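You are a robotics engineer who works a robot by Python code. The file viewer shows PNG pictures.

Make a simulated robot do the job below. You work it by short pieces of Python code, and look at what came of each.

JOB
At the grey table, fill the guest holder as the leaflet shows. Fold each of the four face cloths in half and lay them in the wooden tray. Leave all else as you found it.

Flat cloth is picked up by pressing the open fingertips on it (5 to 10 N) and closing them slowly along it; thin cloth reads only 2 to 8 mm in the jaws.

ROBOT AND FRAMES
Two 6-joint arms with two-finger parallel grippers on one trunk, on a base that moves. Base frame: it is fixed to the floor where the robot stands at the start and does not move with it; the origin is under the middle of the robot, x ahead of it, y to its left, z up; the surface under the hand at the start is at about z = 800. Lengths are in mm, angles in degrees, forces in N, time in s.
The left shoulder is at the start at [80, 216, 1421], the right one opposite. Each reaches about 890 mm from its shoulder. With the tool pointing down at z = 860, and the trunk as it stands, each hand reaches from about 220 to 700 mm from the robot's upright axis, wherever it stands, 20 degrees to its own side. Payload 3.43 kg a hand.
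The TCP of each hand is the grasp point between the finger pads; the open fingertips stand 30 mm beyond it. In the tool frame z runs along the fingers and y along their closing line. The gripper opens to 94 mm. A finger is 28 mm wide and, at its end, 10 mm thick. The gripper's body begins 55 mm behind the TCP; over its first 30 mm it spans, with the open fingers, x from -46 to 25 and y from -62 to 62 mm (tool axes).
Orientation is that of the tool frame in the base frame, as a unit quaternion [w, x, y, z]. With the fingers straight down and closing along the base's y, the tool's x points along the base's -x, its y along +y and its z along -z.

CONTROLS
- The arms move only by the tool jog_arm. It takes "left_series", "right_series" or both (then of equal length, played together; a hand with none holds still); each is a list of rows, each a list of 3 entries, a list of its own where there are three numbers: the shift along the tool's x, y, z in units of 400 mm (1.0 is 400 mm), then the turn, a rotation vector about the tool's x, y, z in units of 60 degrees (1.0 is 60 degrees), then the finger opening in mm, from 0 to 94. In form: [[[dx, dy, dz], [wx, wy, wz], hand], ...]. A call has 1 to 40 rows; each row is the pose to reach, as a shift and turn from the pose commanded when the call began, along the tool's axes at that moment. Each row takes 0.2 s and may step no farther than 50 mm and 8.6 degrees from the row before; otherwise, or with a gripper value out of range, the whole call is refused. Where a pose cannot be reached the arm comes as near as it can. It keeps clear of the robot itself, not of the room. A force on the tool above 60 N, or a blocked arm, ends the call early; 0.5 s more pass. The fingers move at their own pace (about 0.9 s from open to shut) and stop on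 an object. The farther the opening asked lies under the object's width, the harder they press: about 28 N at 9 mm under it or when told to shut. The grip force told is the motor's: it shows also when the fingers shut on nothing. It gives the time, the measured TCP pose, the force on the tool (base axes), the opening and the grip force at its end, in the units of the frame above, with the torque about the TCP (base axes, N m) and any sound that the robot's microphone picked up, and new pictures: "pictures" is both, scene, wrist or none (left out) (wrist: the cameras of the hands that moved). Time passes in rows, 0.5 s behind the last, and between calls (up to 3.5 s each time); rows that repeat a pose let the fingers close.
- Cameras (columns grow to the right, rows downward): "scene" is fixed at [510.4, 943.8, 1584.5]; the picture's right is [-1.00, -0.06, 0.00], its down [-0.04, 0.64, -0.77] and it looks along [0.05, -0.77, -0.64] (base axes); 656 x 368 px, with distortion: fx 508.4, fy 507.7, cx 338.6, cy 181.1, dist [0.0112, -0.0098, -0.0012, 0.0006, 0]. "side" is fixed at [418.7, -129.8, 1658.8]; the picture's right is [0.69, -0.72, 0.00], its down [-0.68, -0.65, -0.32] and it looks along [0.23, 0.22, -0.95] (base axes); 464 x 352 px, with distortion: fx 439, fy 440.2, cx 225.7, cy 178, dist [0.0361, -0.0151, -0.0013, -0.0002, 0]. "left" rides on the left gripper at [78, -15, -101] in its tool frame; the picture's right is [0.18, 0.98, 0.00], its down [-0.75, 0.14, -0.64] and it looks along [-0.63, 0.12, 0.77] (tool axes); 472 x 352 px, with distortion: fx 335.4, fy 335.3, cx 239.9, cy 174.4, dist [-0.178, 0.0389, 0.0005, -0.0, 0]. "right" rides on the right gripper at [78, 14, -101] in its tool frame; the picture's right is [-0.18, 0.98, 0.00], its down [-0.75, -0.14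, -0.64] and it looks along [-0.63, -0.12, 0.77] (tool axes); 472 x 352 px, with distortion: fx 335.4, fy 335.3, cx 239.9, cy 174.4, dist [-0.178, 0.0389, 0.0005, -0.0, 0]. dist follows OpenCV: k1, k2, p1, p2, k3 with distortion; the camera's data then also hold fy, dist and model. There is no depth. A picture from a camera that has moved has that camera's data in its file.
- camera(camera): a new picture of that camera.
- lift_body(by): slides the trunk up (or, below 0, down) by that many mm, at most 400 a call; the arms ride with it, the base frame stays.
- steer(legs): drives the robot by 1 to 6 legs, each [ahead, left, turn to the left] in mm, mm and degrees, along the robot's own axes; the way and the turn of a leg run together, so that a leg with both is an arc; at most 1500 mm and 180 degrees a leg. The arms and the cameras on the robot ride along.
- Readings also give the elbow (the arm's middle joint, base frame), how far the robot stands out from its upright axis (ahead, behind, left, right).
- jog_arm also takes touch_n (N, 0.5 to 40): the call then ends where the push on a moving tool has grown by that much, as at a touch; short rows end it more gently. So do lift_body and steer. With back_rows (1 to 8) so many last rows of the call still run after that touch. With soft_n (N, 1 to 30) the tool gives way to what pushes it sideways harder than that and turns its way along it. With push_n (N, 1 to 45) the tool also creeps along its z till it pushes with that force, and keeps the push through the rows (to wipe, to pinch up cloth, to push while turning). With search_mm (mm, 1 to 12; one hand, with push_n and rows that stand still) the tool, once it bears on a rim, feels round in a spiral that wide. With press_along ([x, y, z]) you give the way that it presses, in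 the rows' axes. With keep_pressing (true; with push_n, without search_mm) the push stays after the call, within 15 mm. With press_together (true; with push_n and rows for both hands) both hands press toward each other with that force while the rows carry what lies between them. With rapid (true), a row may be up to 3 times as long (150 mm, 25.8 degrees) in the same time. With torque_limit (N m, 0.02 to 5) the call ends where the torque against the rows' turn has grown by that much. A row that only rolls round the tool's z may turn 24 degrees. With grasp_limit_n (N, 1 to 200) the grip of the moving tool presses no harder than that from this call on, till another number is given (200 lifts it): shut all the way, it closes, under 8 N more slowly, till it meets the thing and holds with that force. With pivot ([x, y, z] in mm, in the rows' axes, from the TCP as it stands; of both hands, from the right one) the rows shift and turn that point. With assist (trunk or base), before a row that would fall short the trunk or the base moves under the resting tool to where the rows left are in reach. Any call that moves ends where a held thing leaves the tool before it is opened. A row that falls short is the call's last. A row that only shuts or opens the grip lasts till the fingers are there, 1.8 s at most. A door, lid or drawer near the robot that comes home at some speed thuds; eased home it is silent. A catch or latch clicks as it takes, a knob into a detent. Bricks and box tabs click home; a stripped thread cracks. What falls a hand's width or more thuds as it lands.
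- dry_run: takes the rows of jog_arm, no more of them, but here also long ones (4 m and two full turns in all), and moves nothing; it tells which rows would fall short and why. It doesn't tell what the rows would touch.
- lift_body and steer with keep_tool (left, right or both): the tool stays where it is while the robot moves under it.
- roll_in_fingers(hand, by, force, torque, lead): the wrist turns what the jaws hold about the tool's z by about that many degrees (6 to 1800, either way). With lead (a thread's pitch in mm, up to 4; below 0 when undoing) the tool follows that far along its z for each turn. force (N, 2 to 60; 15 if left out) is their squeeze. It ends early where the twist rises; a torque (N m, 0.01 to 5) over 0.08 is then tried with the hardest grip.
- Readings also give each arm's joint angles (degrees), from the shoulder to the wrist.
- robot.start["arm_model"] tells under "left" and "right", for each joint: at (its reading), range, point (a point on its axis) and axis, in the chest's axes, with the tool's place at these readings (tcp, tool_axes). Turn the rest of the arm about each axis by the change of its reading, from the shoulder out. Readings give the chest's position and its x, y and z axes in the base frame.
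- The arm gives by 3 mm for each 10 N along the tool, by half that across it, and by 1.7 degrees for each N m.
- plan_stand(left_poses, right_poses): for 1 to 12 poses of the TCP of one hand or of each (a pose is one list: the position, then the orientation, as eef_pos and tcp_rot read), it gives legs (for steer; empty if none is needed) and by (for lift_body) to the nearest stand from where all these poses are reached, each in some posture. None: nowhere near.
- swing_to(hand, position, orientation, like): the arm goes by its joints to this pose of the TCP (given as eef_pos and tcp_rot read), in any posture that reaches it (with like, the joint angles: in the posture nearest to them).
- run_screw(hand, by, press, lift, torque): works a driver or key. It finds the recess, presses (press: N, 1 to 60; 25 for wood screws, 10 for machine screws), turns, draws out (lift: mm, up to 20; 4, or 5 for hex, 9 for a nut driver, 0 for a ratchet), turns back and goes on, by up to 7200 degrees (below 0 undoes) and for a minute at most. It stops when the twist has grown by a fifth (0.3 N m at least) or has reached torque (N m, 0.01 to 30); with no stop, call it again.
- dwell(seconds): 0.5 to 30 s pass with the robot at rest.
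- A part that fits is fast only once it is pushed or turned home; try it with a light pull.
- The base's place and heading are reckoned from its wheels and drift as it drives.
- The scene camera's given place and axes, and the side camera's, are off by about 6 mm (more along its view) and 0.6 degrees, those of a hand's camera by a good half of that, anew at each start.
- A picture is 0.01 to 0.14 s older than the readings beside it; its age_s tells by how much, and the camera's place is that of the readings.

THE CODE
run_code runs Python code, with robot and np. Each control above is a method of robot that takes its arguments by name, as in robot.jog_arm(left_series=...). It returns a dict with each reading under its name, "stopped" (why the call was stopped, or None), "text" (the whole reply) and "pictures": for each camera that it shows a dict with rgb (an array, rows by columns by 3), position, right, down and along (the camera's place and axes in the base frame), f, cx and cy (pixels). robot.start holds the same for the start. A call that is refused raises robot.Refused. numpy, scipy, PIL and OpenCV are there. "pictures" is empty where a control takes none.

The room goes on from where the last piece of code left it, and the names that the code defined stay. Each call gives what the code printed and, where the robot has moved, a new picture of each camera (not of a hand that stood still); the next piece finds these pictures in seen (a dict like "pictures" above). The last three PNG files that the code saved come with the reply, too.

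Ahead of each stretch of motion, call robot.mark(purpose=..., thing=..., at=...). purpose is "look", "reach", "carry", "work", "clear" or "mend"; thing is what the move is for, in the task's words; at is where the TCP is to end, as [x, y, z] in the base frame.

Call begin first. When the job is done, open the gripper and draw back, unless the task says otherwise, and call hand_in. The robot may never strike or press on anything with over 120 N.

Request:
begin()

```text
The code runs in /workdir/runs/start0.
t: 0.0
left_eef_pos: [453.6, 233.3, 949.8]
left_tcp_rot: [0.0, -0.001, 1.0, 0.0]
left_contact_force: [0.0, 0.0, 0.0]
left_torque: [0.0, 0.0, 0.0]
left_width: 93.9
left_grip_force: 0.0
left_joint angles: [2.7, 4.8, 0.0, 108.5, 0.0, -113.3, -2.6]
left_elbow: [147.0, 219.0, 1063.0]
right_eef_pos: [559.1, -150.7, 924.5]
right_tcp_rot: [0.001, 0.0, 1.0, 0.0]
right_contact_force: [0.0, 0.0, 0.0]
right_torque: [0.0, 0.0, 0.0]
right_width: 93.9
right_grip_force: 0.1
right_joint angles: [-7.7, 21.1, 0.0, 81.6, 0.0, -102.6, 7.7]
right_elbow: [244.0, -193.0, 1096.0]
trunk travel left (down, up): [-752.0, 88.0]
robot x, y, heading: [-2.1, 0.5, -0.2]
stands out: [600.0, 330.0, 300.0, 300.0]
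chest position: [0.3, -0.0, 1420.8]
chest axes: [[1.0, 0.0, -0.0002], [0.0, 1.0, 0.0], [0.0002, 0.0, 1.0]]
at 0 s; pictures: scene, right, left, side
```

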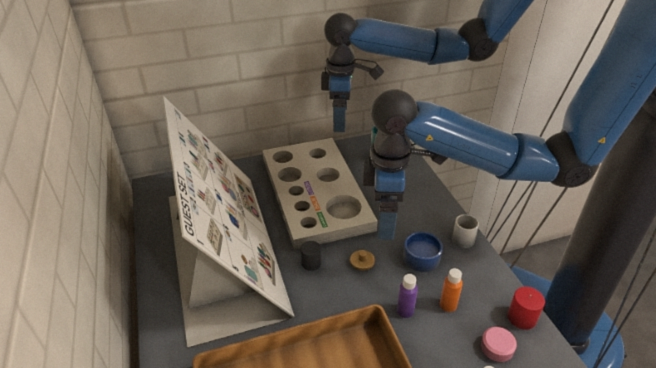

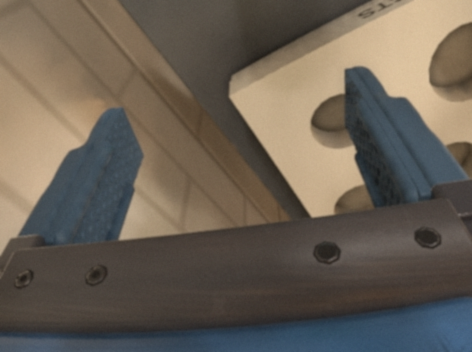

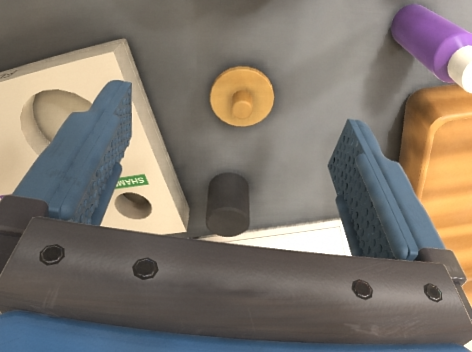

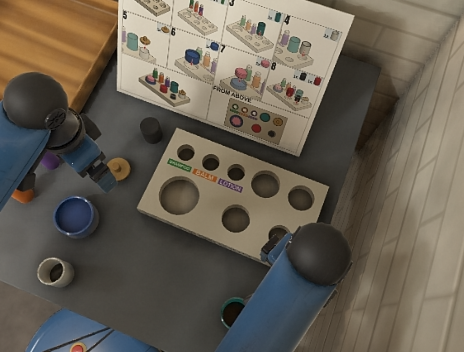

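```python
import numpy as np, cv2, os, json
from PIL import Image
print(os.getcwd(), os.listdir('.'))
print(robot.start.keys())
print(robot.start['text'])
for k,v in robot.start['pictures'].items():
    print(k, {a:(b if a!='rgb' else b.shape) for a,b in v.items()})
print(json.dumps(robot.start['arm_model'],default=lambda o:o.tolist()))
def save(p,name,s=3,box=None):
    im = p['rgb'] if isinstance(p,dict) else p
    if box: im=im[box[1]:box[3],box[0]:box[2]]
    Image.fromarray(im).resize((int(im.shape[1]*s),int(im.shape[0]*s)),Image.LANCZOS).save(name)
P=robot.start['pictures']
save(P['side'],'a.png',6,(105,0,365,160))
save(P['scene'],'b.png',2.5)
save(P['side'],'c.png',3)
```

```text
/workdir/runs/start0 ['now.json', '.link', '.new', '.mark', '.shown', 'printed.txt', 'pics']
dict_keys(['stopped', 'text', 't', 'left_eef_pos', 'left_tcp_rot', 'left_contact_force', 'left_torque', 'left_width', 'left_grip_force', 'left_joint angles', 'left_elbow', 'right_eef_pos', 'right_tcp_rot', 'right_contact_force', 'right_torque', 'right_width', 'right_grip_force', 'right_joint angles', 'right_elbow', 'trunk travel left (down, up)', 'robot x, y, heading', 'stands out', 'chest position', 'chest axes', 'pictures', 'arm_model'])
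t: 0.0
left_eef_pos: [453.6, 233.3, 949.8]
left_tcp_rot: [0.0, -0.001, 1.0, 0.0]
left_contact_force: [0.0, 0.0, 0.0]
left_torque: [0.0, 0.0, 0.0]
left_width: 93.9
left_grip_force: 0.0
left_joint angles: [2.7, 4.8, 0.0, 108.5, 0.0, -113.3, -2.6]
left_elbow: [147.0, 219.0, 1063.0]
right_eef_pos: [559.1, -150.7, 924.5]
right_tcp_rot: [0.001, 0.0, 1.0, 0.0]
right_contact_force: [0.0, 0.0, 0.0]
right_torque: [0.0, 0.0, 0.0]
right_width: 93.9
right_grip_force: 0.1
right_joint angles: [-7.7, 21.1, 0.0, 81.6, 0.0, -102.6, 7.7]
right_elbow: [244.0, -193.0, 1096.0]
trunk travel left (down, up): [-752.0, 88.0]
robot x, y, heading: [-2.1, 0.5, -0.2]
stands out: [600.0, 330.0, 300.0, 300.0]
chest position: [0.3, -0.0, 1420.8]
chest axes: [[1.0, 0.0, -0.0002], [0.0, 1.0, 0.0], [0.0002, 0.0, 1.0]]
scene {'position': array([ 510.4,  943.8, 1584.5]), 'right': array([-0.9982, -0.0595,  0.    ]), 'down': array([-0.038 ,  0.6373, -0.7697]), 'along': array([ 0.0458, -0.7683, -0.6384]), 'f': 508.4, 'cx': 338.6, 'cy': 181.1, 'fy': 507.7, 'dist': array([ 0.0112, -0.0098, -0.0012,  0.0006,  0.    ]), 'model': 'radial', 'age_s': 0.053, 'rgb': (368, 656, 3)}
right {'position': array([ 481.9, -135.9, 1024.9]), 'right': array([1.847e-01, 9.827e-01, 4.000e-04]), 'down': array([ 0.7527, -0.1418,  0.6429]), 'along': array([ 0.6319, -0.1184, -0.766 ]), 'f': 335.4, 'cx': 239.9, 'cy': 174.4, 'fy': 335.3, 'dist': array([-0.178 ,  0.0389,  0.0005, -0.    ,  0.    ]), 'model': 'radial', 'age_s': 0.03, 'rgb': (352, 472, 3)}
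left {'position': array([ 376. ,  219.2, 1051.7]), 'right': array([-1.851e-01,  9.828e-01, -7.000e-04]), 'down': array([0.7531, 0.1422, 0.6425]), 'along': array([ 0.6315,  0.1184, -0.7663]), 'f': 335.4, 'cx': 239.9, 'cy': 174.4, 'fy': 335.3, 'dist': array([-0.178 ,  0.0389,  0.0005, -0.    ,  0.    ]), 'model': 'radial', 'age_s': 0.015, 'rgb': (352, 472, 3)}
side {'position': array([ 418.7, -129.8, 1658.8]), 'right': array([ 0.6916, -0.7223,  0.    ]), 'down': array([-0.6836, -0.6544, -0.3232]), 'along': array([ 0.2334,  0.2235, -0.9463]), 'f': 439.0, 'cx': 225.7, 'cy': 178.0, 'fy': 440.2, 'dist': array([ 0.0361, -0.0151, -0.0013, -0.0002,  0.    ]), 'model': 'radial', 'age_s': 0.114, 'rgb': (352, 464, 3)}
{"left": {"at": [2.72, 4.85, 0.0, 108.55, 0.04, -113.34, -2.6], "range": [[-107.0, 107.0], [-66.0, 124.0], [0.0, 0.0], [2.0, 147.0], [-164.0, 164.0], [-115.0, 115.0], [-172.0, 172.0]], "point": [[79.7, 215.6, 102.1], [79.7, 215.6, 0.2], [88.9, 216.0, -108.1], [147.2, 218.8, -357.8], [255.0, 223.9, -351.4], [453.0, 233.3, -265.6], [453.0, 233.3, -335.6]], "axis": [[-0.0002, 0.0, 1.0], [0.0475, -0.9989, 0.0], [0.0, 0.0, 0.0], [0.0475, -0.9989, 0.0], [-0.9167, -0.0435, -0.3973], [0.0472, -0.9989, 0.0006], [-0.0012, 0.0005, 1.0]], "slides": [false, false, false, false, false, false, false], "tcp": [453.2, 233.2, -470.6], "tool_axes": [[-1.0, -0.0019, -0.0012], [-0.0019, 1.0, -0.0005], [0.0012, -0.0005, -1.0]]}, "right": {"at": [-7.72, 21.1, 0.0, 81.58, -0.01, -102.58, 7.71], "range": [[-107.0, 107.0], [-66.0, 124.0], [0.0, 0.0], [2.0, 147.0], [-164.0, 164.0], [-115.0, 115.0], [-172.0, 172.0]], "point": [[79.7, -215.7, 102.1], [79.7, -215.7, 0.2], [118.5, -210.4, -101.2], [243.3, -193.5, -324.6], [349.5, -179.1, -338.3], [558.3, -150.7, -290.9], [558.4, -150.7, -360.9]], "axis":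 [[0.0002, 0.0, -1.0], [0.1344, -0.9909, 0.0], [0.0, 0.0, 0.0], [0.1344, -0.9909, 0.0], [0.9667, 0.1311, 0.2196], [0.1344, -0.9909, 0.0001], [0.0018, 0.0001, -1.0]], "slides": [false, false, false, false, false, false, false], "tcp": [558.7, -150.7, -495.9], "tool_axes": [[-1.0, -0.0002, -0.0018], [-0.0002, 1.0, 0.0001], [0.0018, 0.0001, -1.0]]}}
at 0 s; pictures: a.png, b.png, c.png
```

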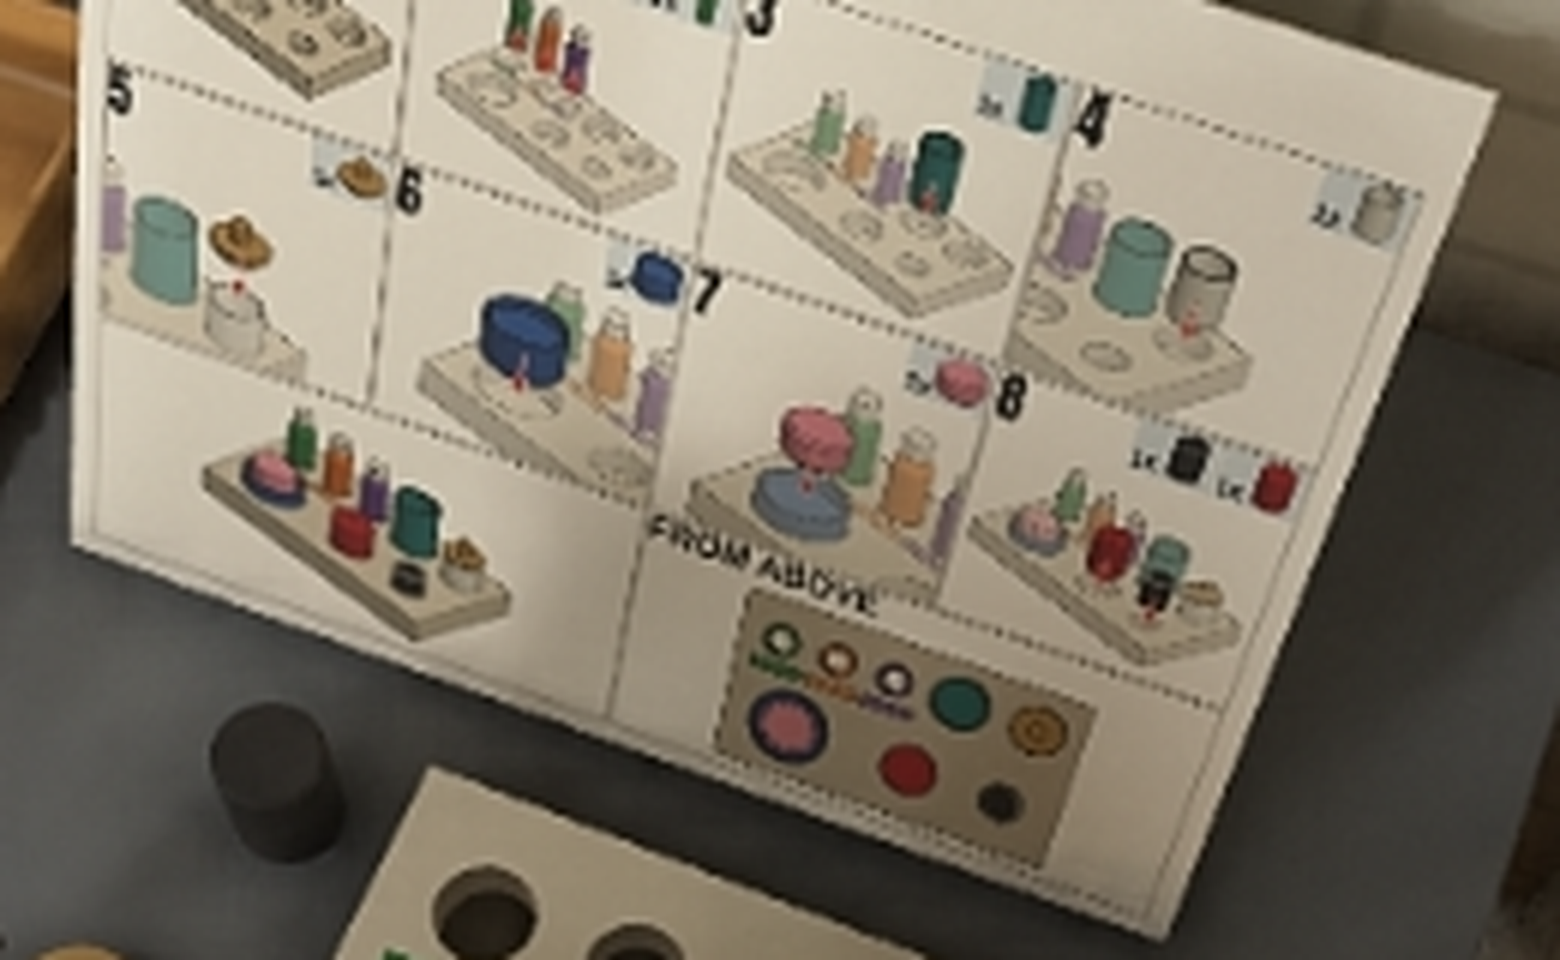

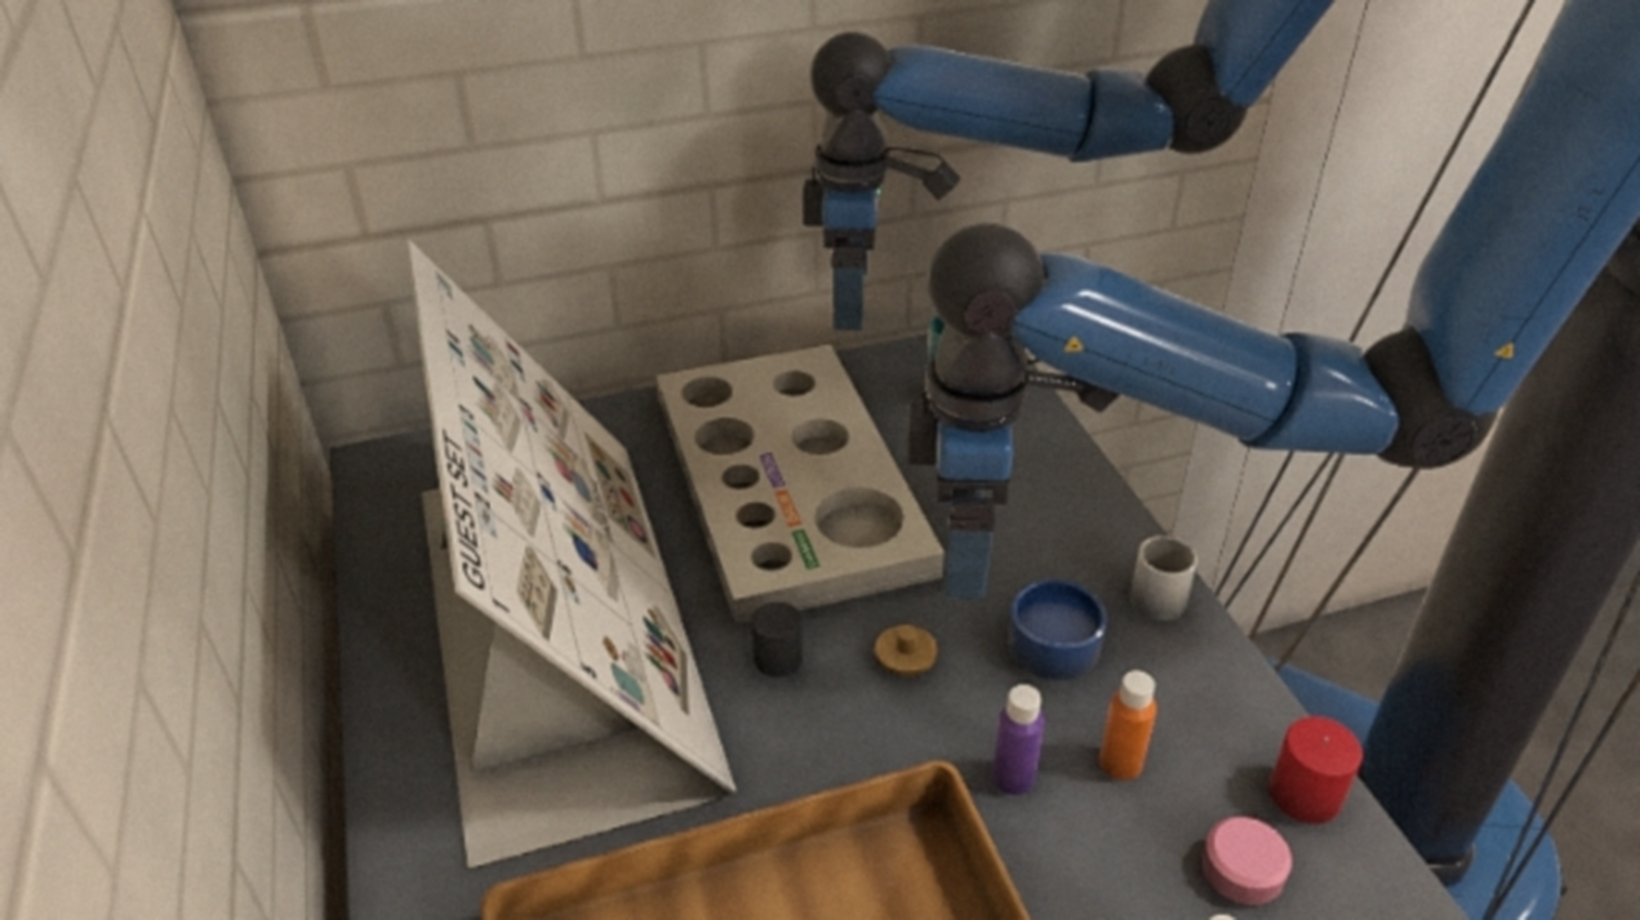

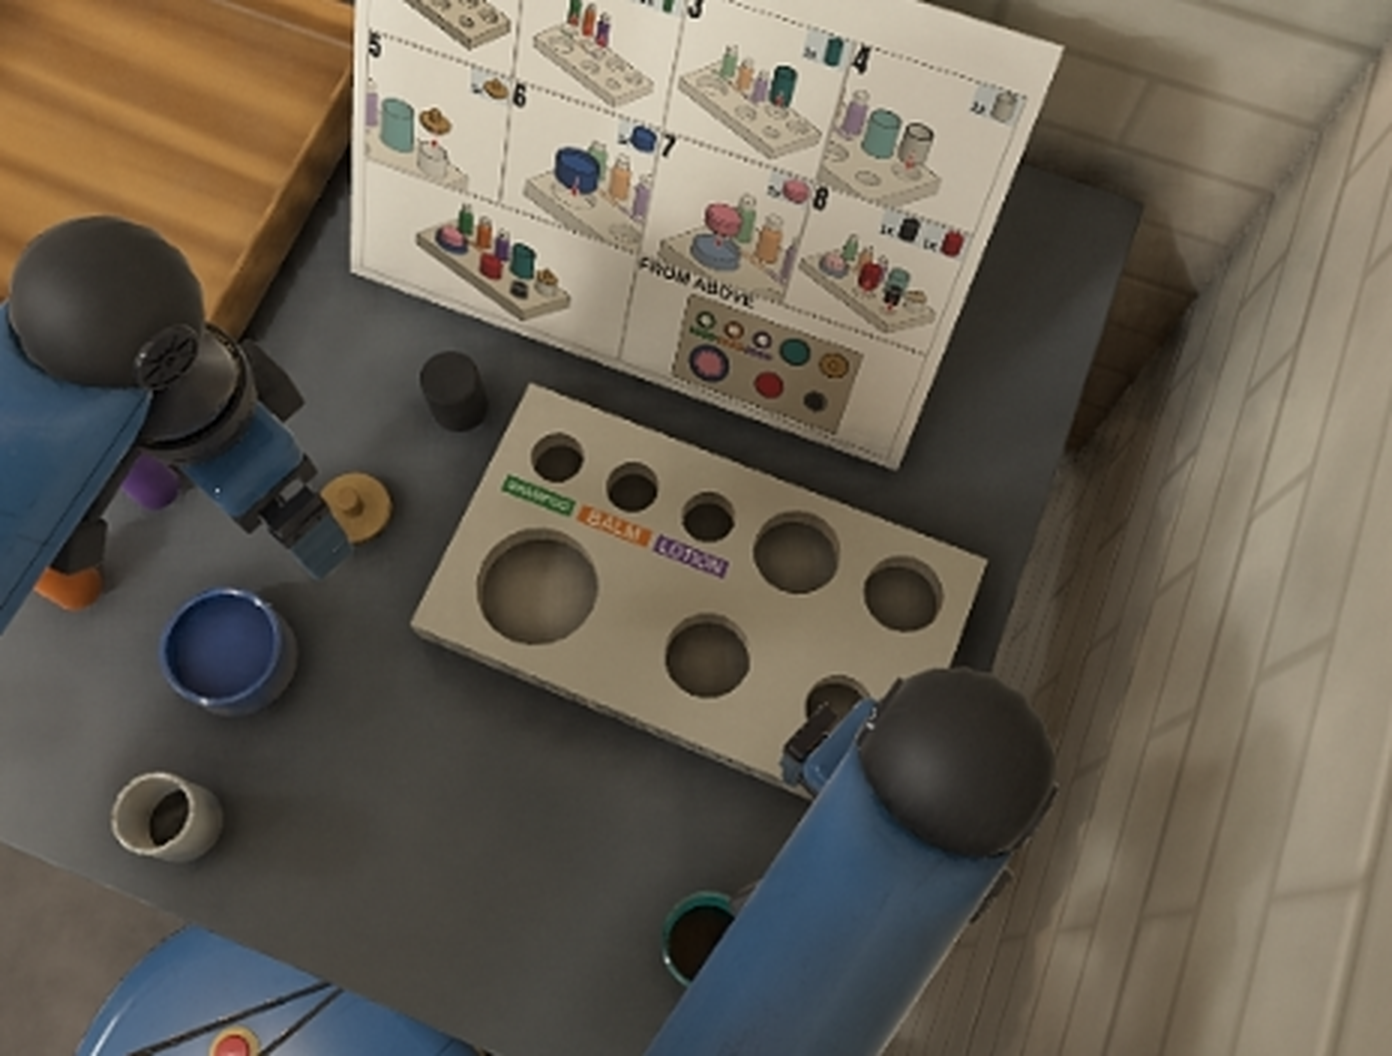

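```python
from scipy.spatial.transform import Rotation as Rot, Slerp
def K_of(p): return np.array([[p['f'],0,p['cx']],[0,p.get('fy',p['f']),p['cy']],[0,0,1.]])
def R_of(p):
    R=np.array([p['right'],p['down'],p['along']],float)
    u,s,vt=np.linalg.svd(R); return u@vt
def proj(p,X):
    X=np.atleast_2d(np.array(X,float)); c=(X-p['position'])@R_of(p).T
    x=c[:,0]/c[:,2]; y=c[:,1]/c[:,2]; k1,k2,p1,p2,k3=p['dist']; r2=x*x+y*y
    d=1+k1*r2+k2*r2*r2+k3*r2**3
    xd=x*d+2*p1*x*y+p2*(r2+2*x*x); yd=y*d+p1*(r2+2*y*y)+2*p2*x*y
    uv=np.stack([p['f']*xd+p['cx'],p['fy']*yd+p['cy']],1)
    uv[(c[:,2]<=0)|(r2>2.5)]=-1e4
    return uv
def ray(p,uv):
    n=cv2.undistortPointsIter(np.array(uv,float).reshape(-1,1,2),K_of(p),np.array(p['dist'],float),None,None,(3,100,1e-9)).reshape(-1,2)
    d=np.c_[n,np.ones(len(n))]@R_of(p); return d/np.linalg.norm(d,axis=1,keepdims=True)
def onz(p,uv,z):
    d=ray(p,uv); t=(z-p['position'][2])/d[:,2]; r=p['position']+d*t[:,None]
    return r[0] if len(r)==1 else r
def tri(obs):
    A=np.zeros((3,3)); b=np.zeros(3)
    for p,uv in obs:
        d=ray(p,uv)[0]; M=np.eye(3)-np.outer(d,d); A+=M; b+=M@p['position']
    X=np.linalg.solve(A,b)
    return X.round(1),[ (proj(p,X)[0]-uv).round(1).tolist() for p,uv in obs]
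def ortho(p,z,xr,yr,s=1.5,grid=50):
    # picture up = +x, picture left = +y
    xs=np.arange(xr[1],xr[0],-1/s); ys=np.arange(yr[1],yr[0],-1/s)
    Y,X=np.meshgrid(ys,xs); uv=proj(p,np.c_[X.ravel(),Y.ravel(),np.full(X.size,z)]).reshape(X.shape+(2,)).astype(np.float32)
    im=cv2.remap(p['rgb'],uv[...,0],uv[...,1],cv2.INTER_CUBIC)
    if grid:
        ov=im.copy()
        for x in range(int(np.ceil(xr[0]/grid))*grid,int(xr[1]),grid):
            r=int(round((xr[1]-x)*s)); cv2.line(ov,(0,r),(im.shape[1],r),(255,255,0),1)
        for y in range(int(np.ceil(yr[0]/grid))*grid,int(yr[1]),grid):
            c=int(round((yr[1]-y)*s)); cv2.line(ov,(c,0),(c,im.shape[0]),(255,255,0),1)
        im=cv2.addWeighted(ov,0.3,im,0.7,0)
        for x in range(int(np.ceil(xr[0]/grid))*grid,int(xr[1]),grid):
            cv2.putText(im,str(x),(2,int((xr[1]-x)*s)-2),0,0.45,(0,255,255),1)
        for y in range(int(np.ceil(yr[0]/grid))*grid,int(yr[1]),grid):
            cv2.putText(im,str(y),(int((yr[1]-y)*s)+2,12),0,0.45,(0,255,255),1)
    return im
def avg(cam,n=6):
    ps=[robot.camera(camera=cam)['pictures'][cam] for i in range(n)]
    p=dict(ps[-1]); p['rgb']=np.mean([q['rgb'].astype(float) for q in ps],0).round().astype(np.uint8); return p
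r=robot.camera(camera='scene'); print(r['text'])
S0={c:avg(c,4) for c in ['scene','side','left','right']}
save(ortho(S0['scene'],800,(100,1000),(-400,750),1.2),'a.png',1)
save(ortho(S0['side'],800,(100,1000),(-400,750),1.2),'b.png',1)
save(S0['left'],'c.png',3)
print(robot.camera(camera='scene')['text'])
```

```text
taken
taken
at 0 s; pictures: a.png, b.png, c.png
```

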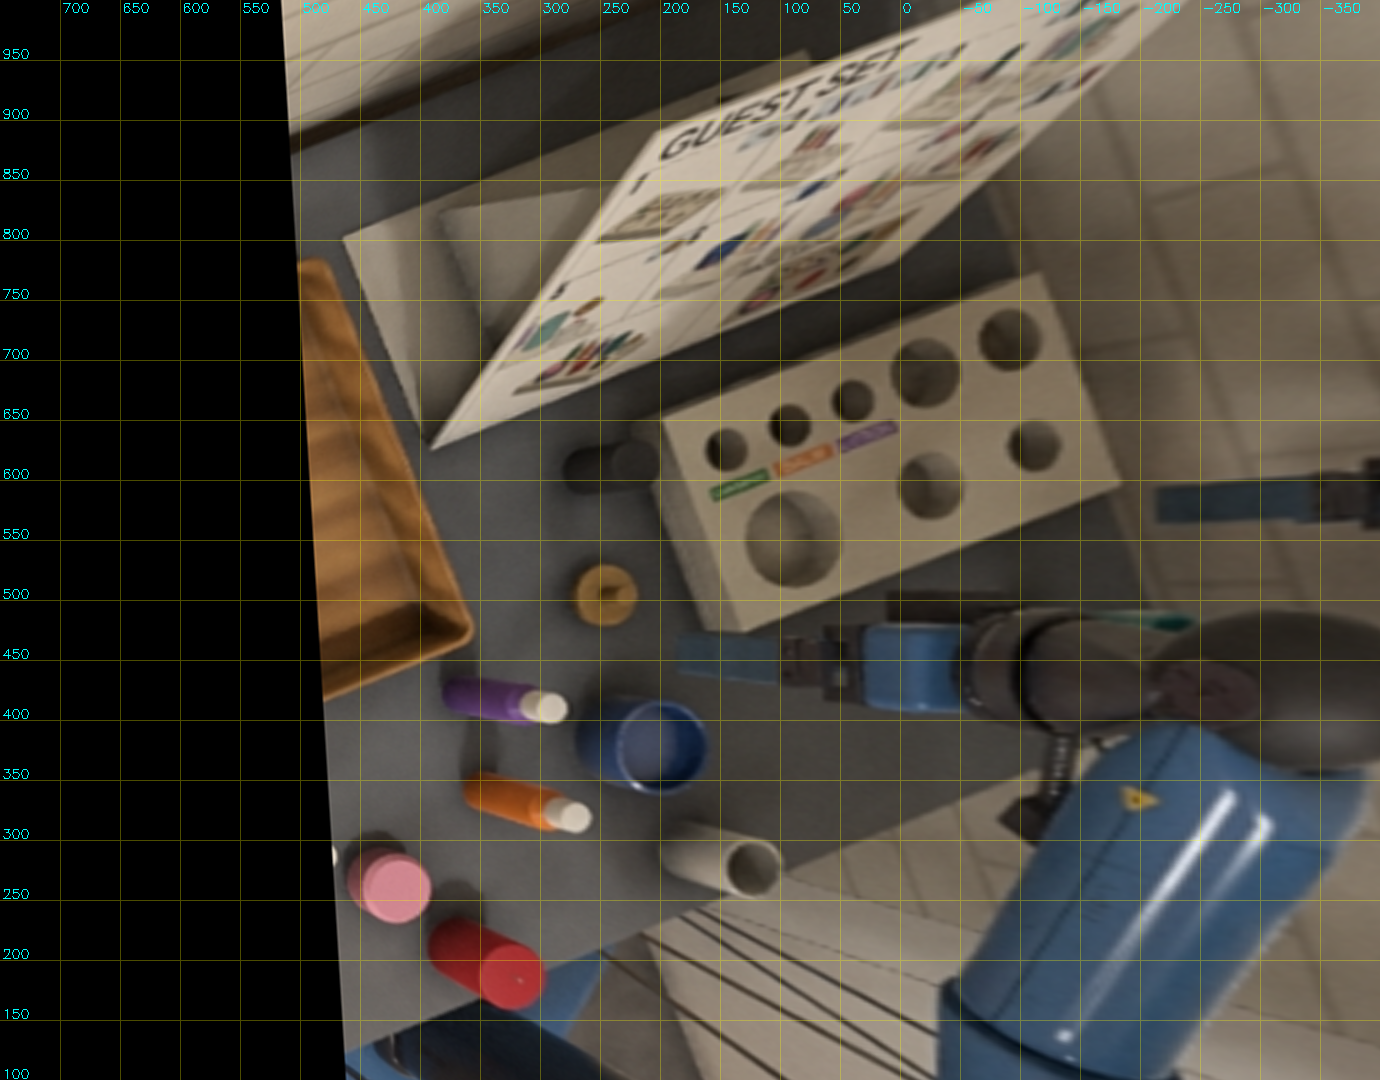

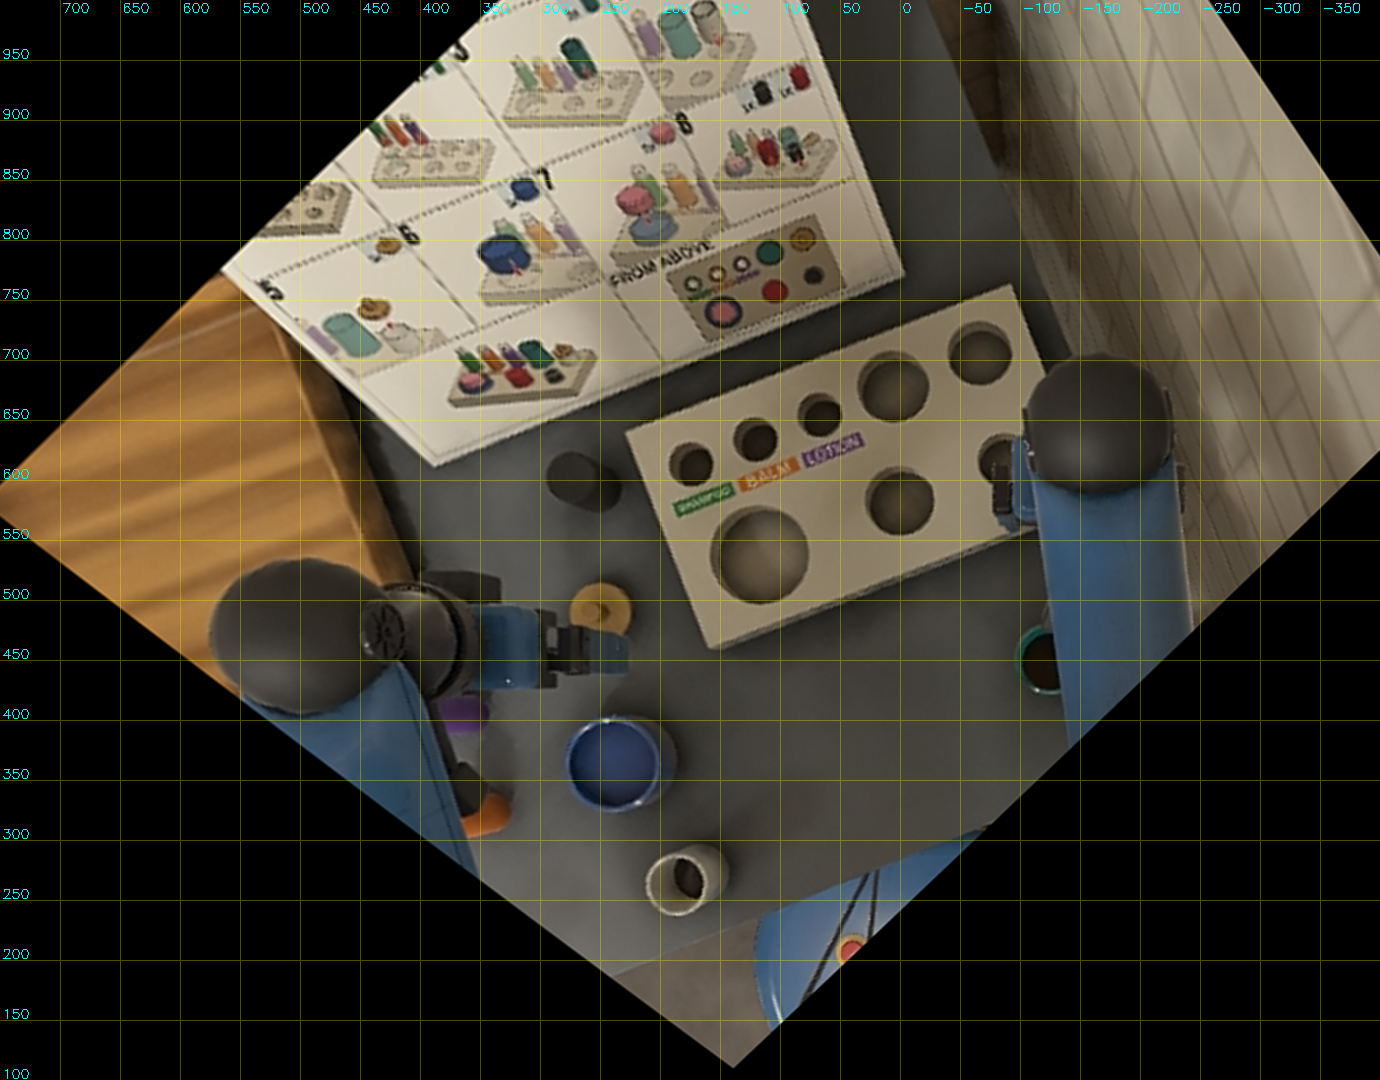

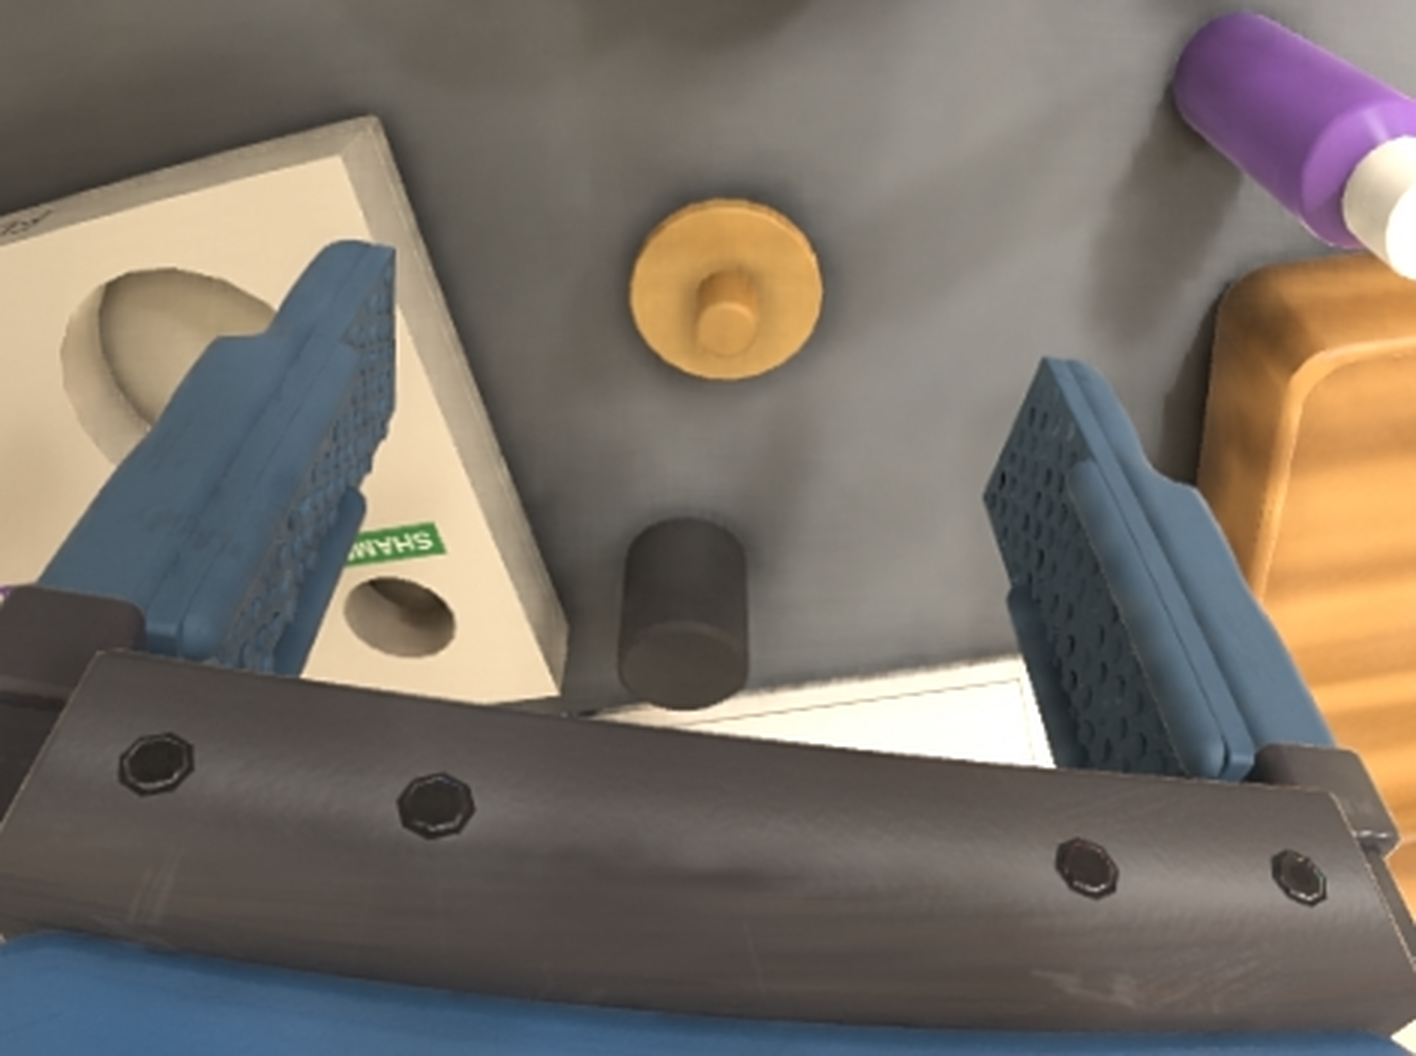

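```python
a=S0['side']['rgb'][270:345,200:290]; b=S0['scene']['rgb'][105:180,345:435]
g=lambda im,gm=0.6:(255*(im/255.)**gm).astype(np.uint8)
save(np.hstack([g(a),g(b)]),'a.png',8)
print(tri([(S0['side'],(352/3,272/3)),(S0['scene'],(733/2.5,790/2.5))]))
print(tri([(S0['side'],(897/3,467/3)),(S0['scene'],(625/2.5,448/2.5))]))
print(tri([(S0['side'],(1063/3,46/3)),(S0['scene'],(411/2.5,241/2.5))]))
# rectify leaflet from side cam
BL=tri([(S0['side'],(352/3,272/3)),(S0['scene'],(733/2.5,790/2.5))])[0]
BR=tri([(S0['side'],(897/3,467/3)),(S0['scene'],(625/2.5,448/2.5))])[0]
TR=tri([(S0['side'],(1063/3,46/3)),(S0['scene'],(411/2.5,241/2.5))])[0]
def rect(p,O,U,V,s=4):
    w=int(np.linalg.norm(U)*s);h=int(np.linalg.norm(V)*s)
    a,b=np.meshgrid(np.linspace(-.03,1.03,w),np.linspace(1.03,-.03,h))
    X=O+a[...,None]*U+b[...,None]*V
    uv=proj(p,X.reshape(-1,3)).reshape(h,w,2).astype(np.float32)
    return cv2.remap(p['rgb'],uv[...,0],uv[...,1],cv2.INTER_LANCZOS4)
sd=avg('side',12); sc=avg('scene',12); S0['side']=sd; S0['scene']=sc
save(rect(sd,BL,BR-BL,TR-BR),'b.png',1)
save(rect(sc,BL,BR-BL,TR-BR,3),'c.png',1)
```

```text
(array([620.1, 389.4, 795.4]), [[2.3, -2.2], [3.8, 0.8]])
(array([780.5,  -2.8, 791.6]), [[1.3, -1.4], [1.5, 0.6]])
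(array([ 919.8,   55.4, 1053.4]), [[0.1, -0.2], [0.1, 0.1]])
at 0 s; pictures: a.png, b.png, c.png
```

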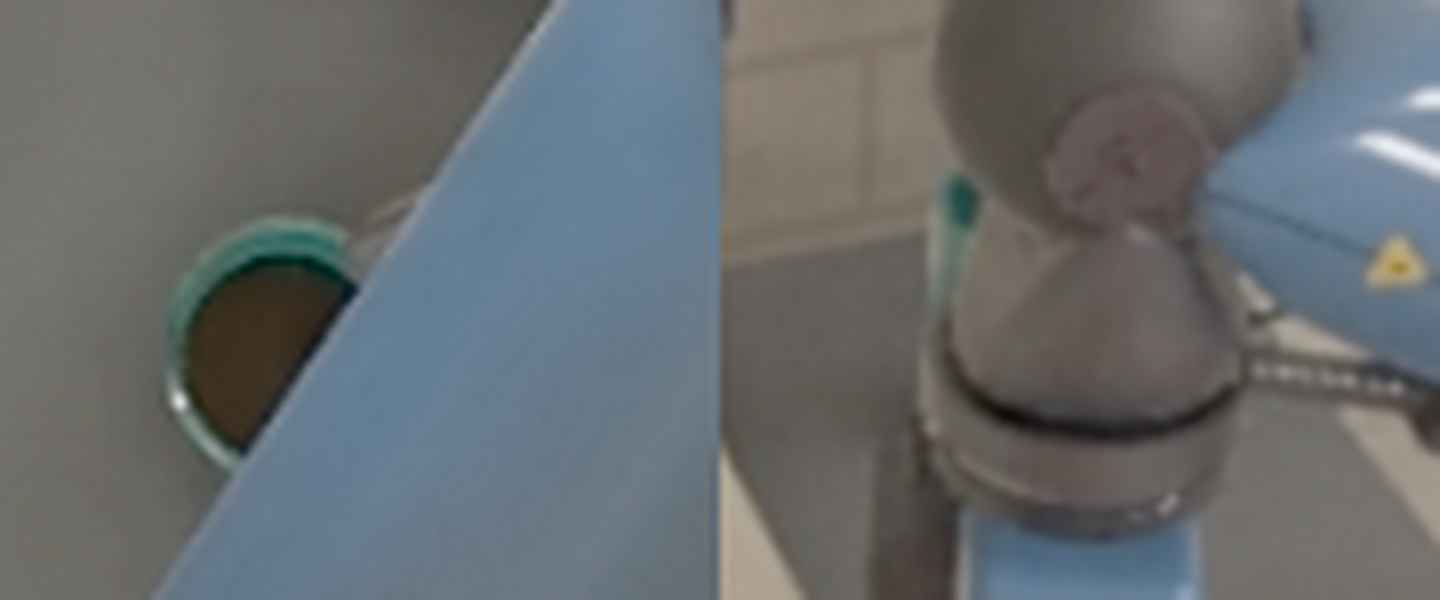

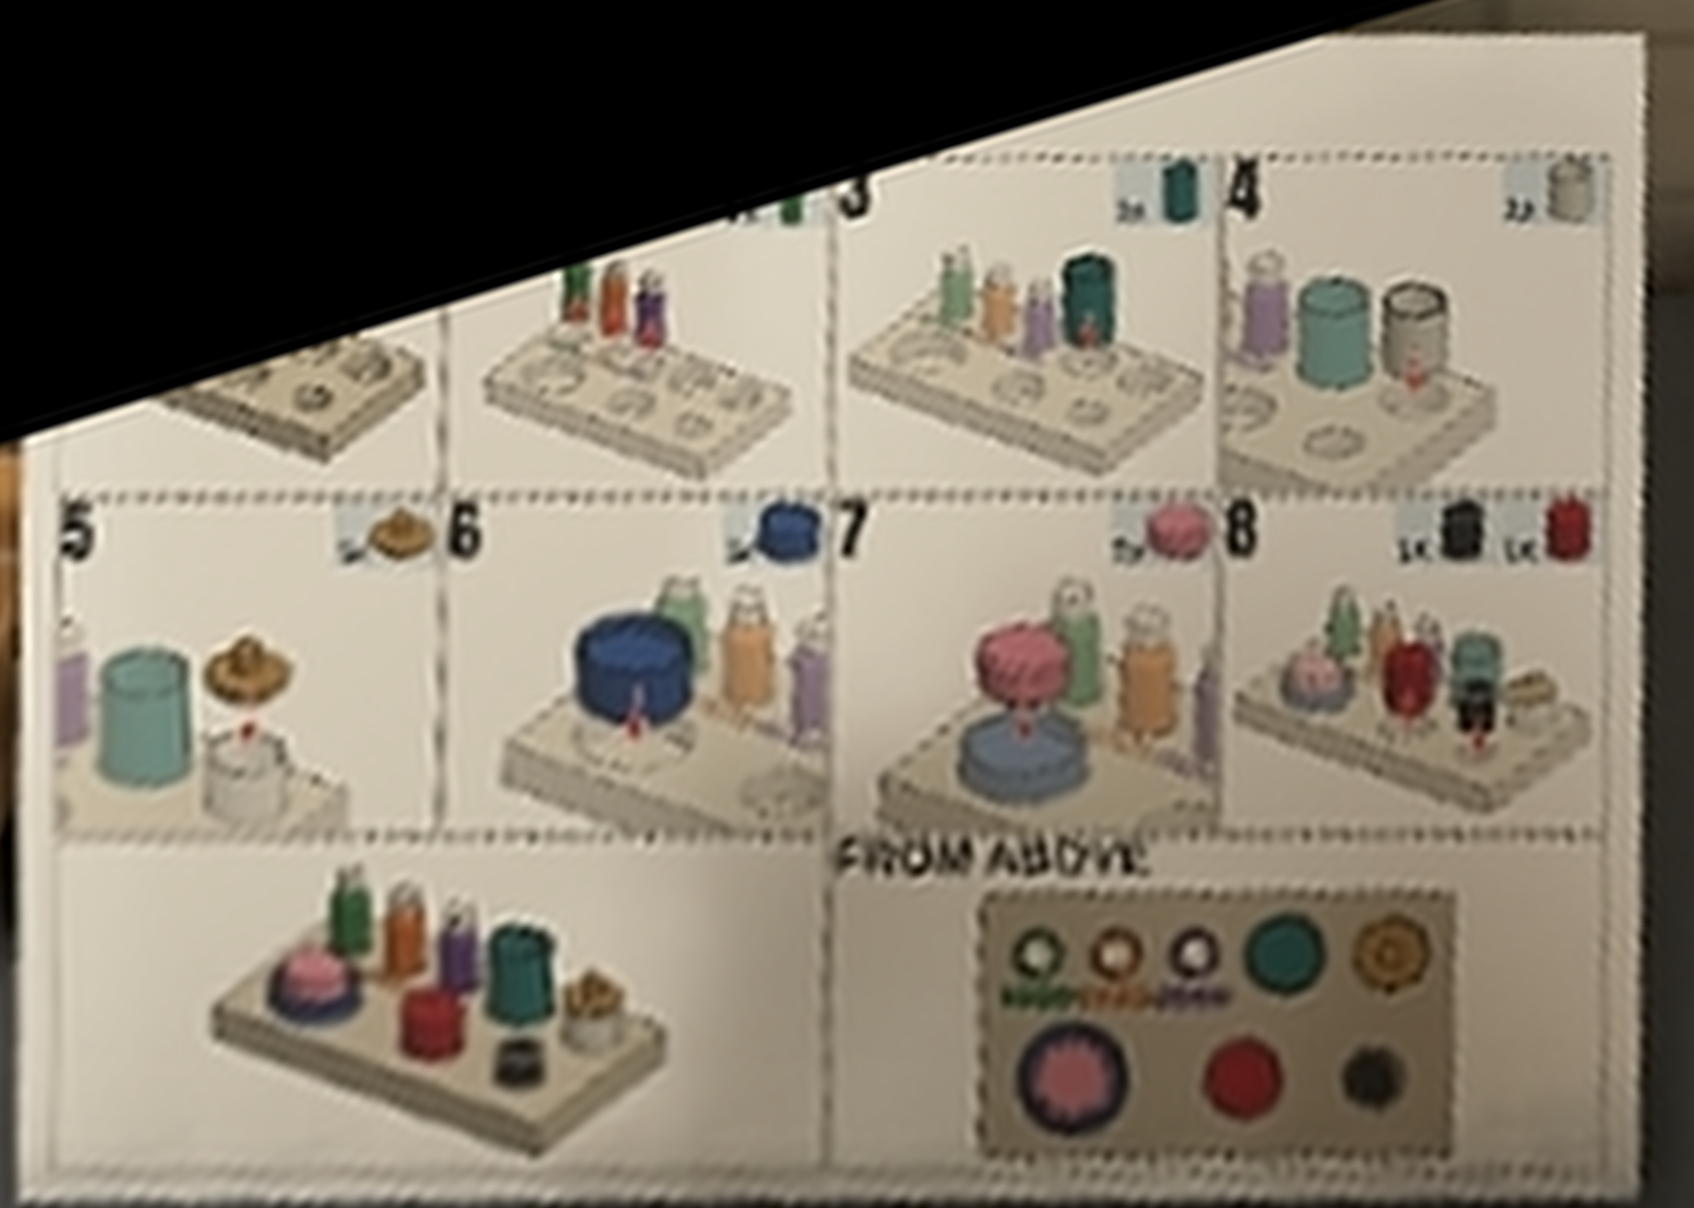

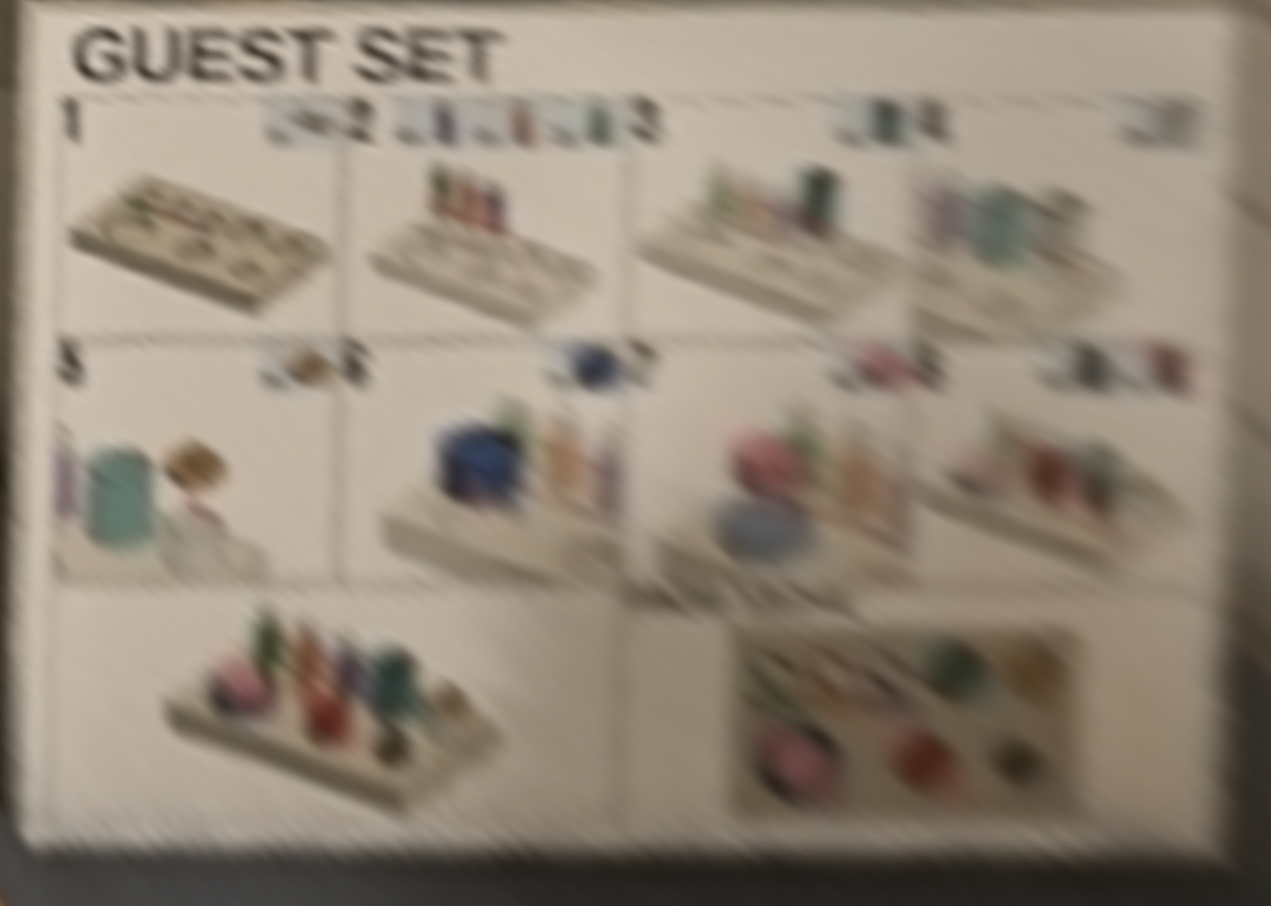

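```python
AM=robot.start['arm_model']
def fk(hand,q,chest=None):
    m=AM[hand]; R=np.eye(3); t=np.zeros(3); pts=[]
    for i in range(7):
        ax=np.array(m['axis'][i],float); p=np.array(m['point'][i],float)
        pts.append(R@p+t)
        if np.linalg.norm(ax)<.5: continue
        Ri=Rot.from_rotvec(ax/np.linalg.norm(ax)*np.radians(q[i]-m['at'][i])).as_matrix()
        t=R@(p-Ri@p)+t; R=R@Ri
    P_=R@np.array(m['tcp'])+t; Rt=R@np.array(m['tool_axes']).T
    pts=np.array(pts)
    if chest is not None:
        c,Rc=chest; return Rc@P_+c,Rc@Rt,pts@Rc.T+c
    return P_,Rt,pts
from scipy.optimize import least_squares
def ik(hand,p,R,chest,q0):
    rg=np.array(AM[hand]['range'],float); idx=[0,1,3,4,5,6]
    def f(x):
        q=np.zeros(7); q[idx]=x; P_,Rt,_=fk(hand,q,chest)
        return np.r_[P_-p,200*Rot.from_matrix(Rt@R.T).as_rotvec()]
    x0=np.clip(np.array(q0,float)[idx],rg[idx,0]+.01,rg[idx,1]-.01)
    s=least_squares(f,x0,bounds=(rg[idx,0],rg[idx,1]),xtol=1e-6,ftol=1e-8,max_nfev=60)
    q=np.zeros(7); q[idx]=s.x; return q,np.linalg.norm(s.fun)
def Rz(a): return Rot.from_euler('z',a,degrees=True).as_matrix()
def Ry(a): return Rot.from_euler('y',a,degrees=True).as_matrix()
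def Rx(a): return Rot.from_euler('x',a,degrees=True).as_matrix()
R0=np.diag([-1.,1,-1])
def ori(yaw=0,tilt=0,roll=0):
    # fingers down, leaning so that they point 'tilt' degrees toward azimuth yaw; roll about own axis (ccw from above)
    return Rz(yaw)@Ry(-tilt)@Rz(roll)@R0
def quat(R): x,y,z,w=Rot.from_matrix(R).as_quat(); return [w,x,y,z]
def q2R(q): return Rot.from_quat([q[1],q[2],q[3],q[0]]).as_matrix()
print(ori(0,30)[:,2])
# measure
sd,sc,lf,rt=S0['side'],S0['scene'],S0['left'],S0['right']
save(sd,'a.png',6,(125,115,345,275)); save(sc,'b.png',5,(250,125,560,368)); save(rt,'c.png',3)
```

```text
[ 0.5        0.        -0.8660254]
at 0 s; pictures: a.png, b.png, c.png
```

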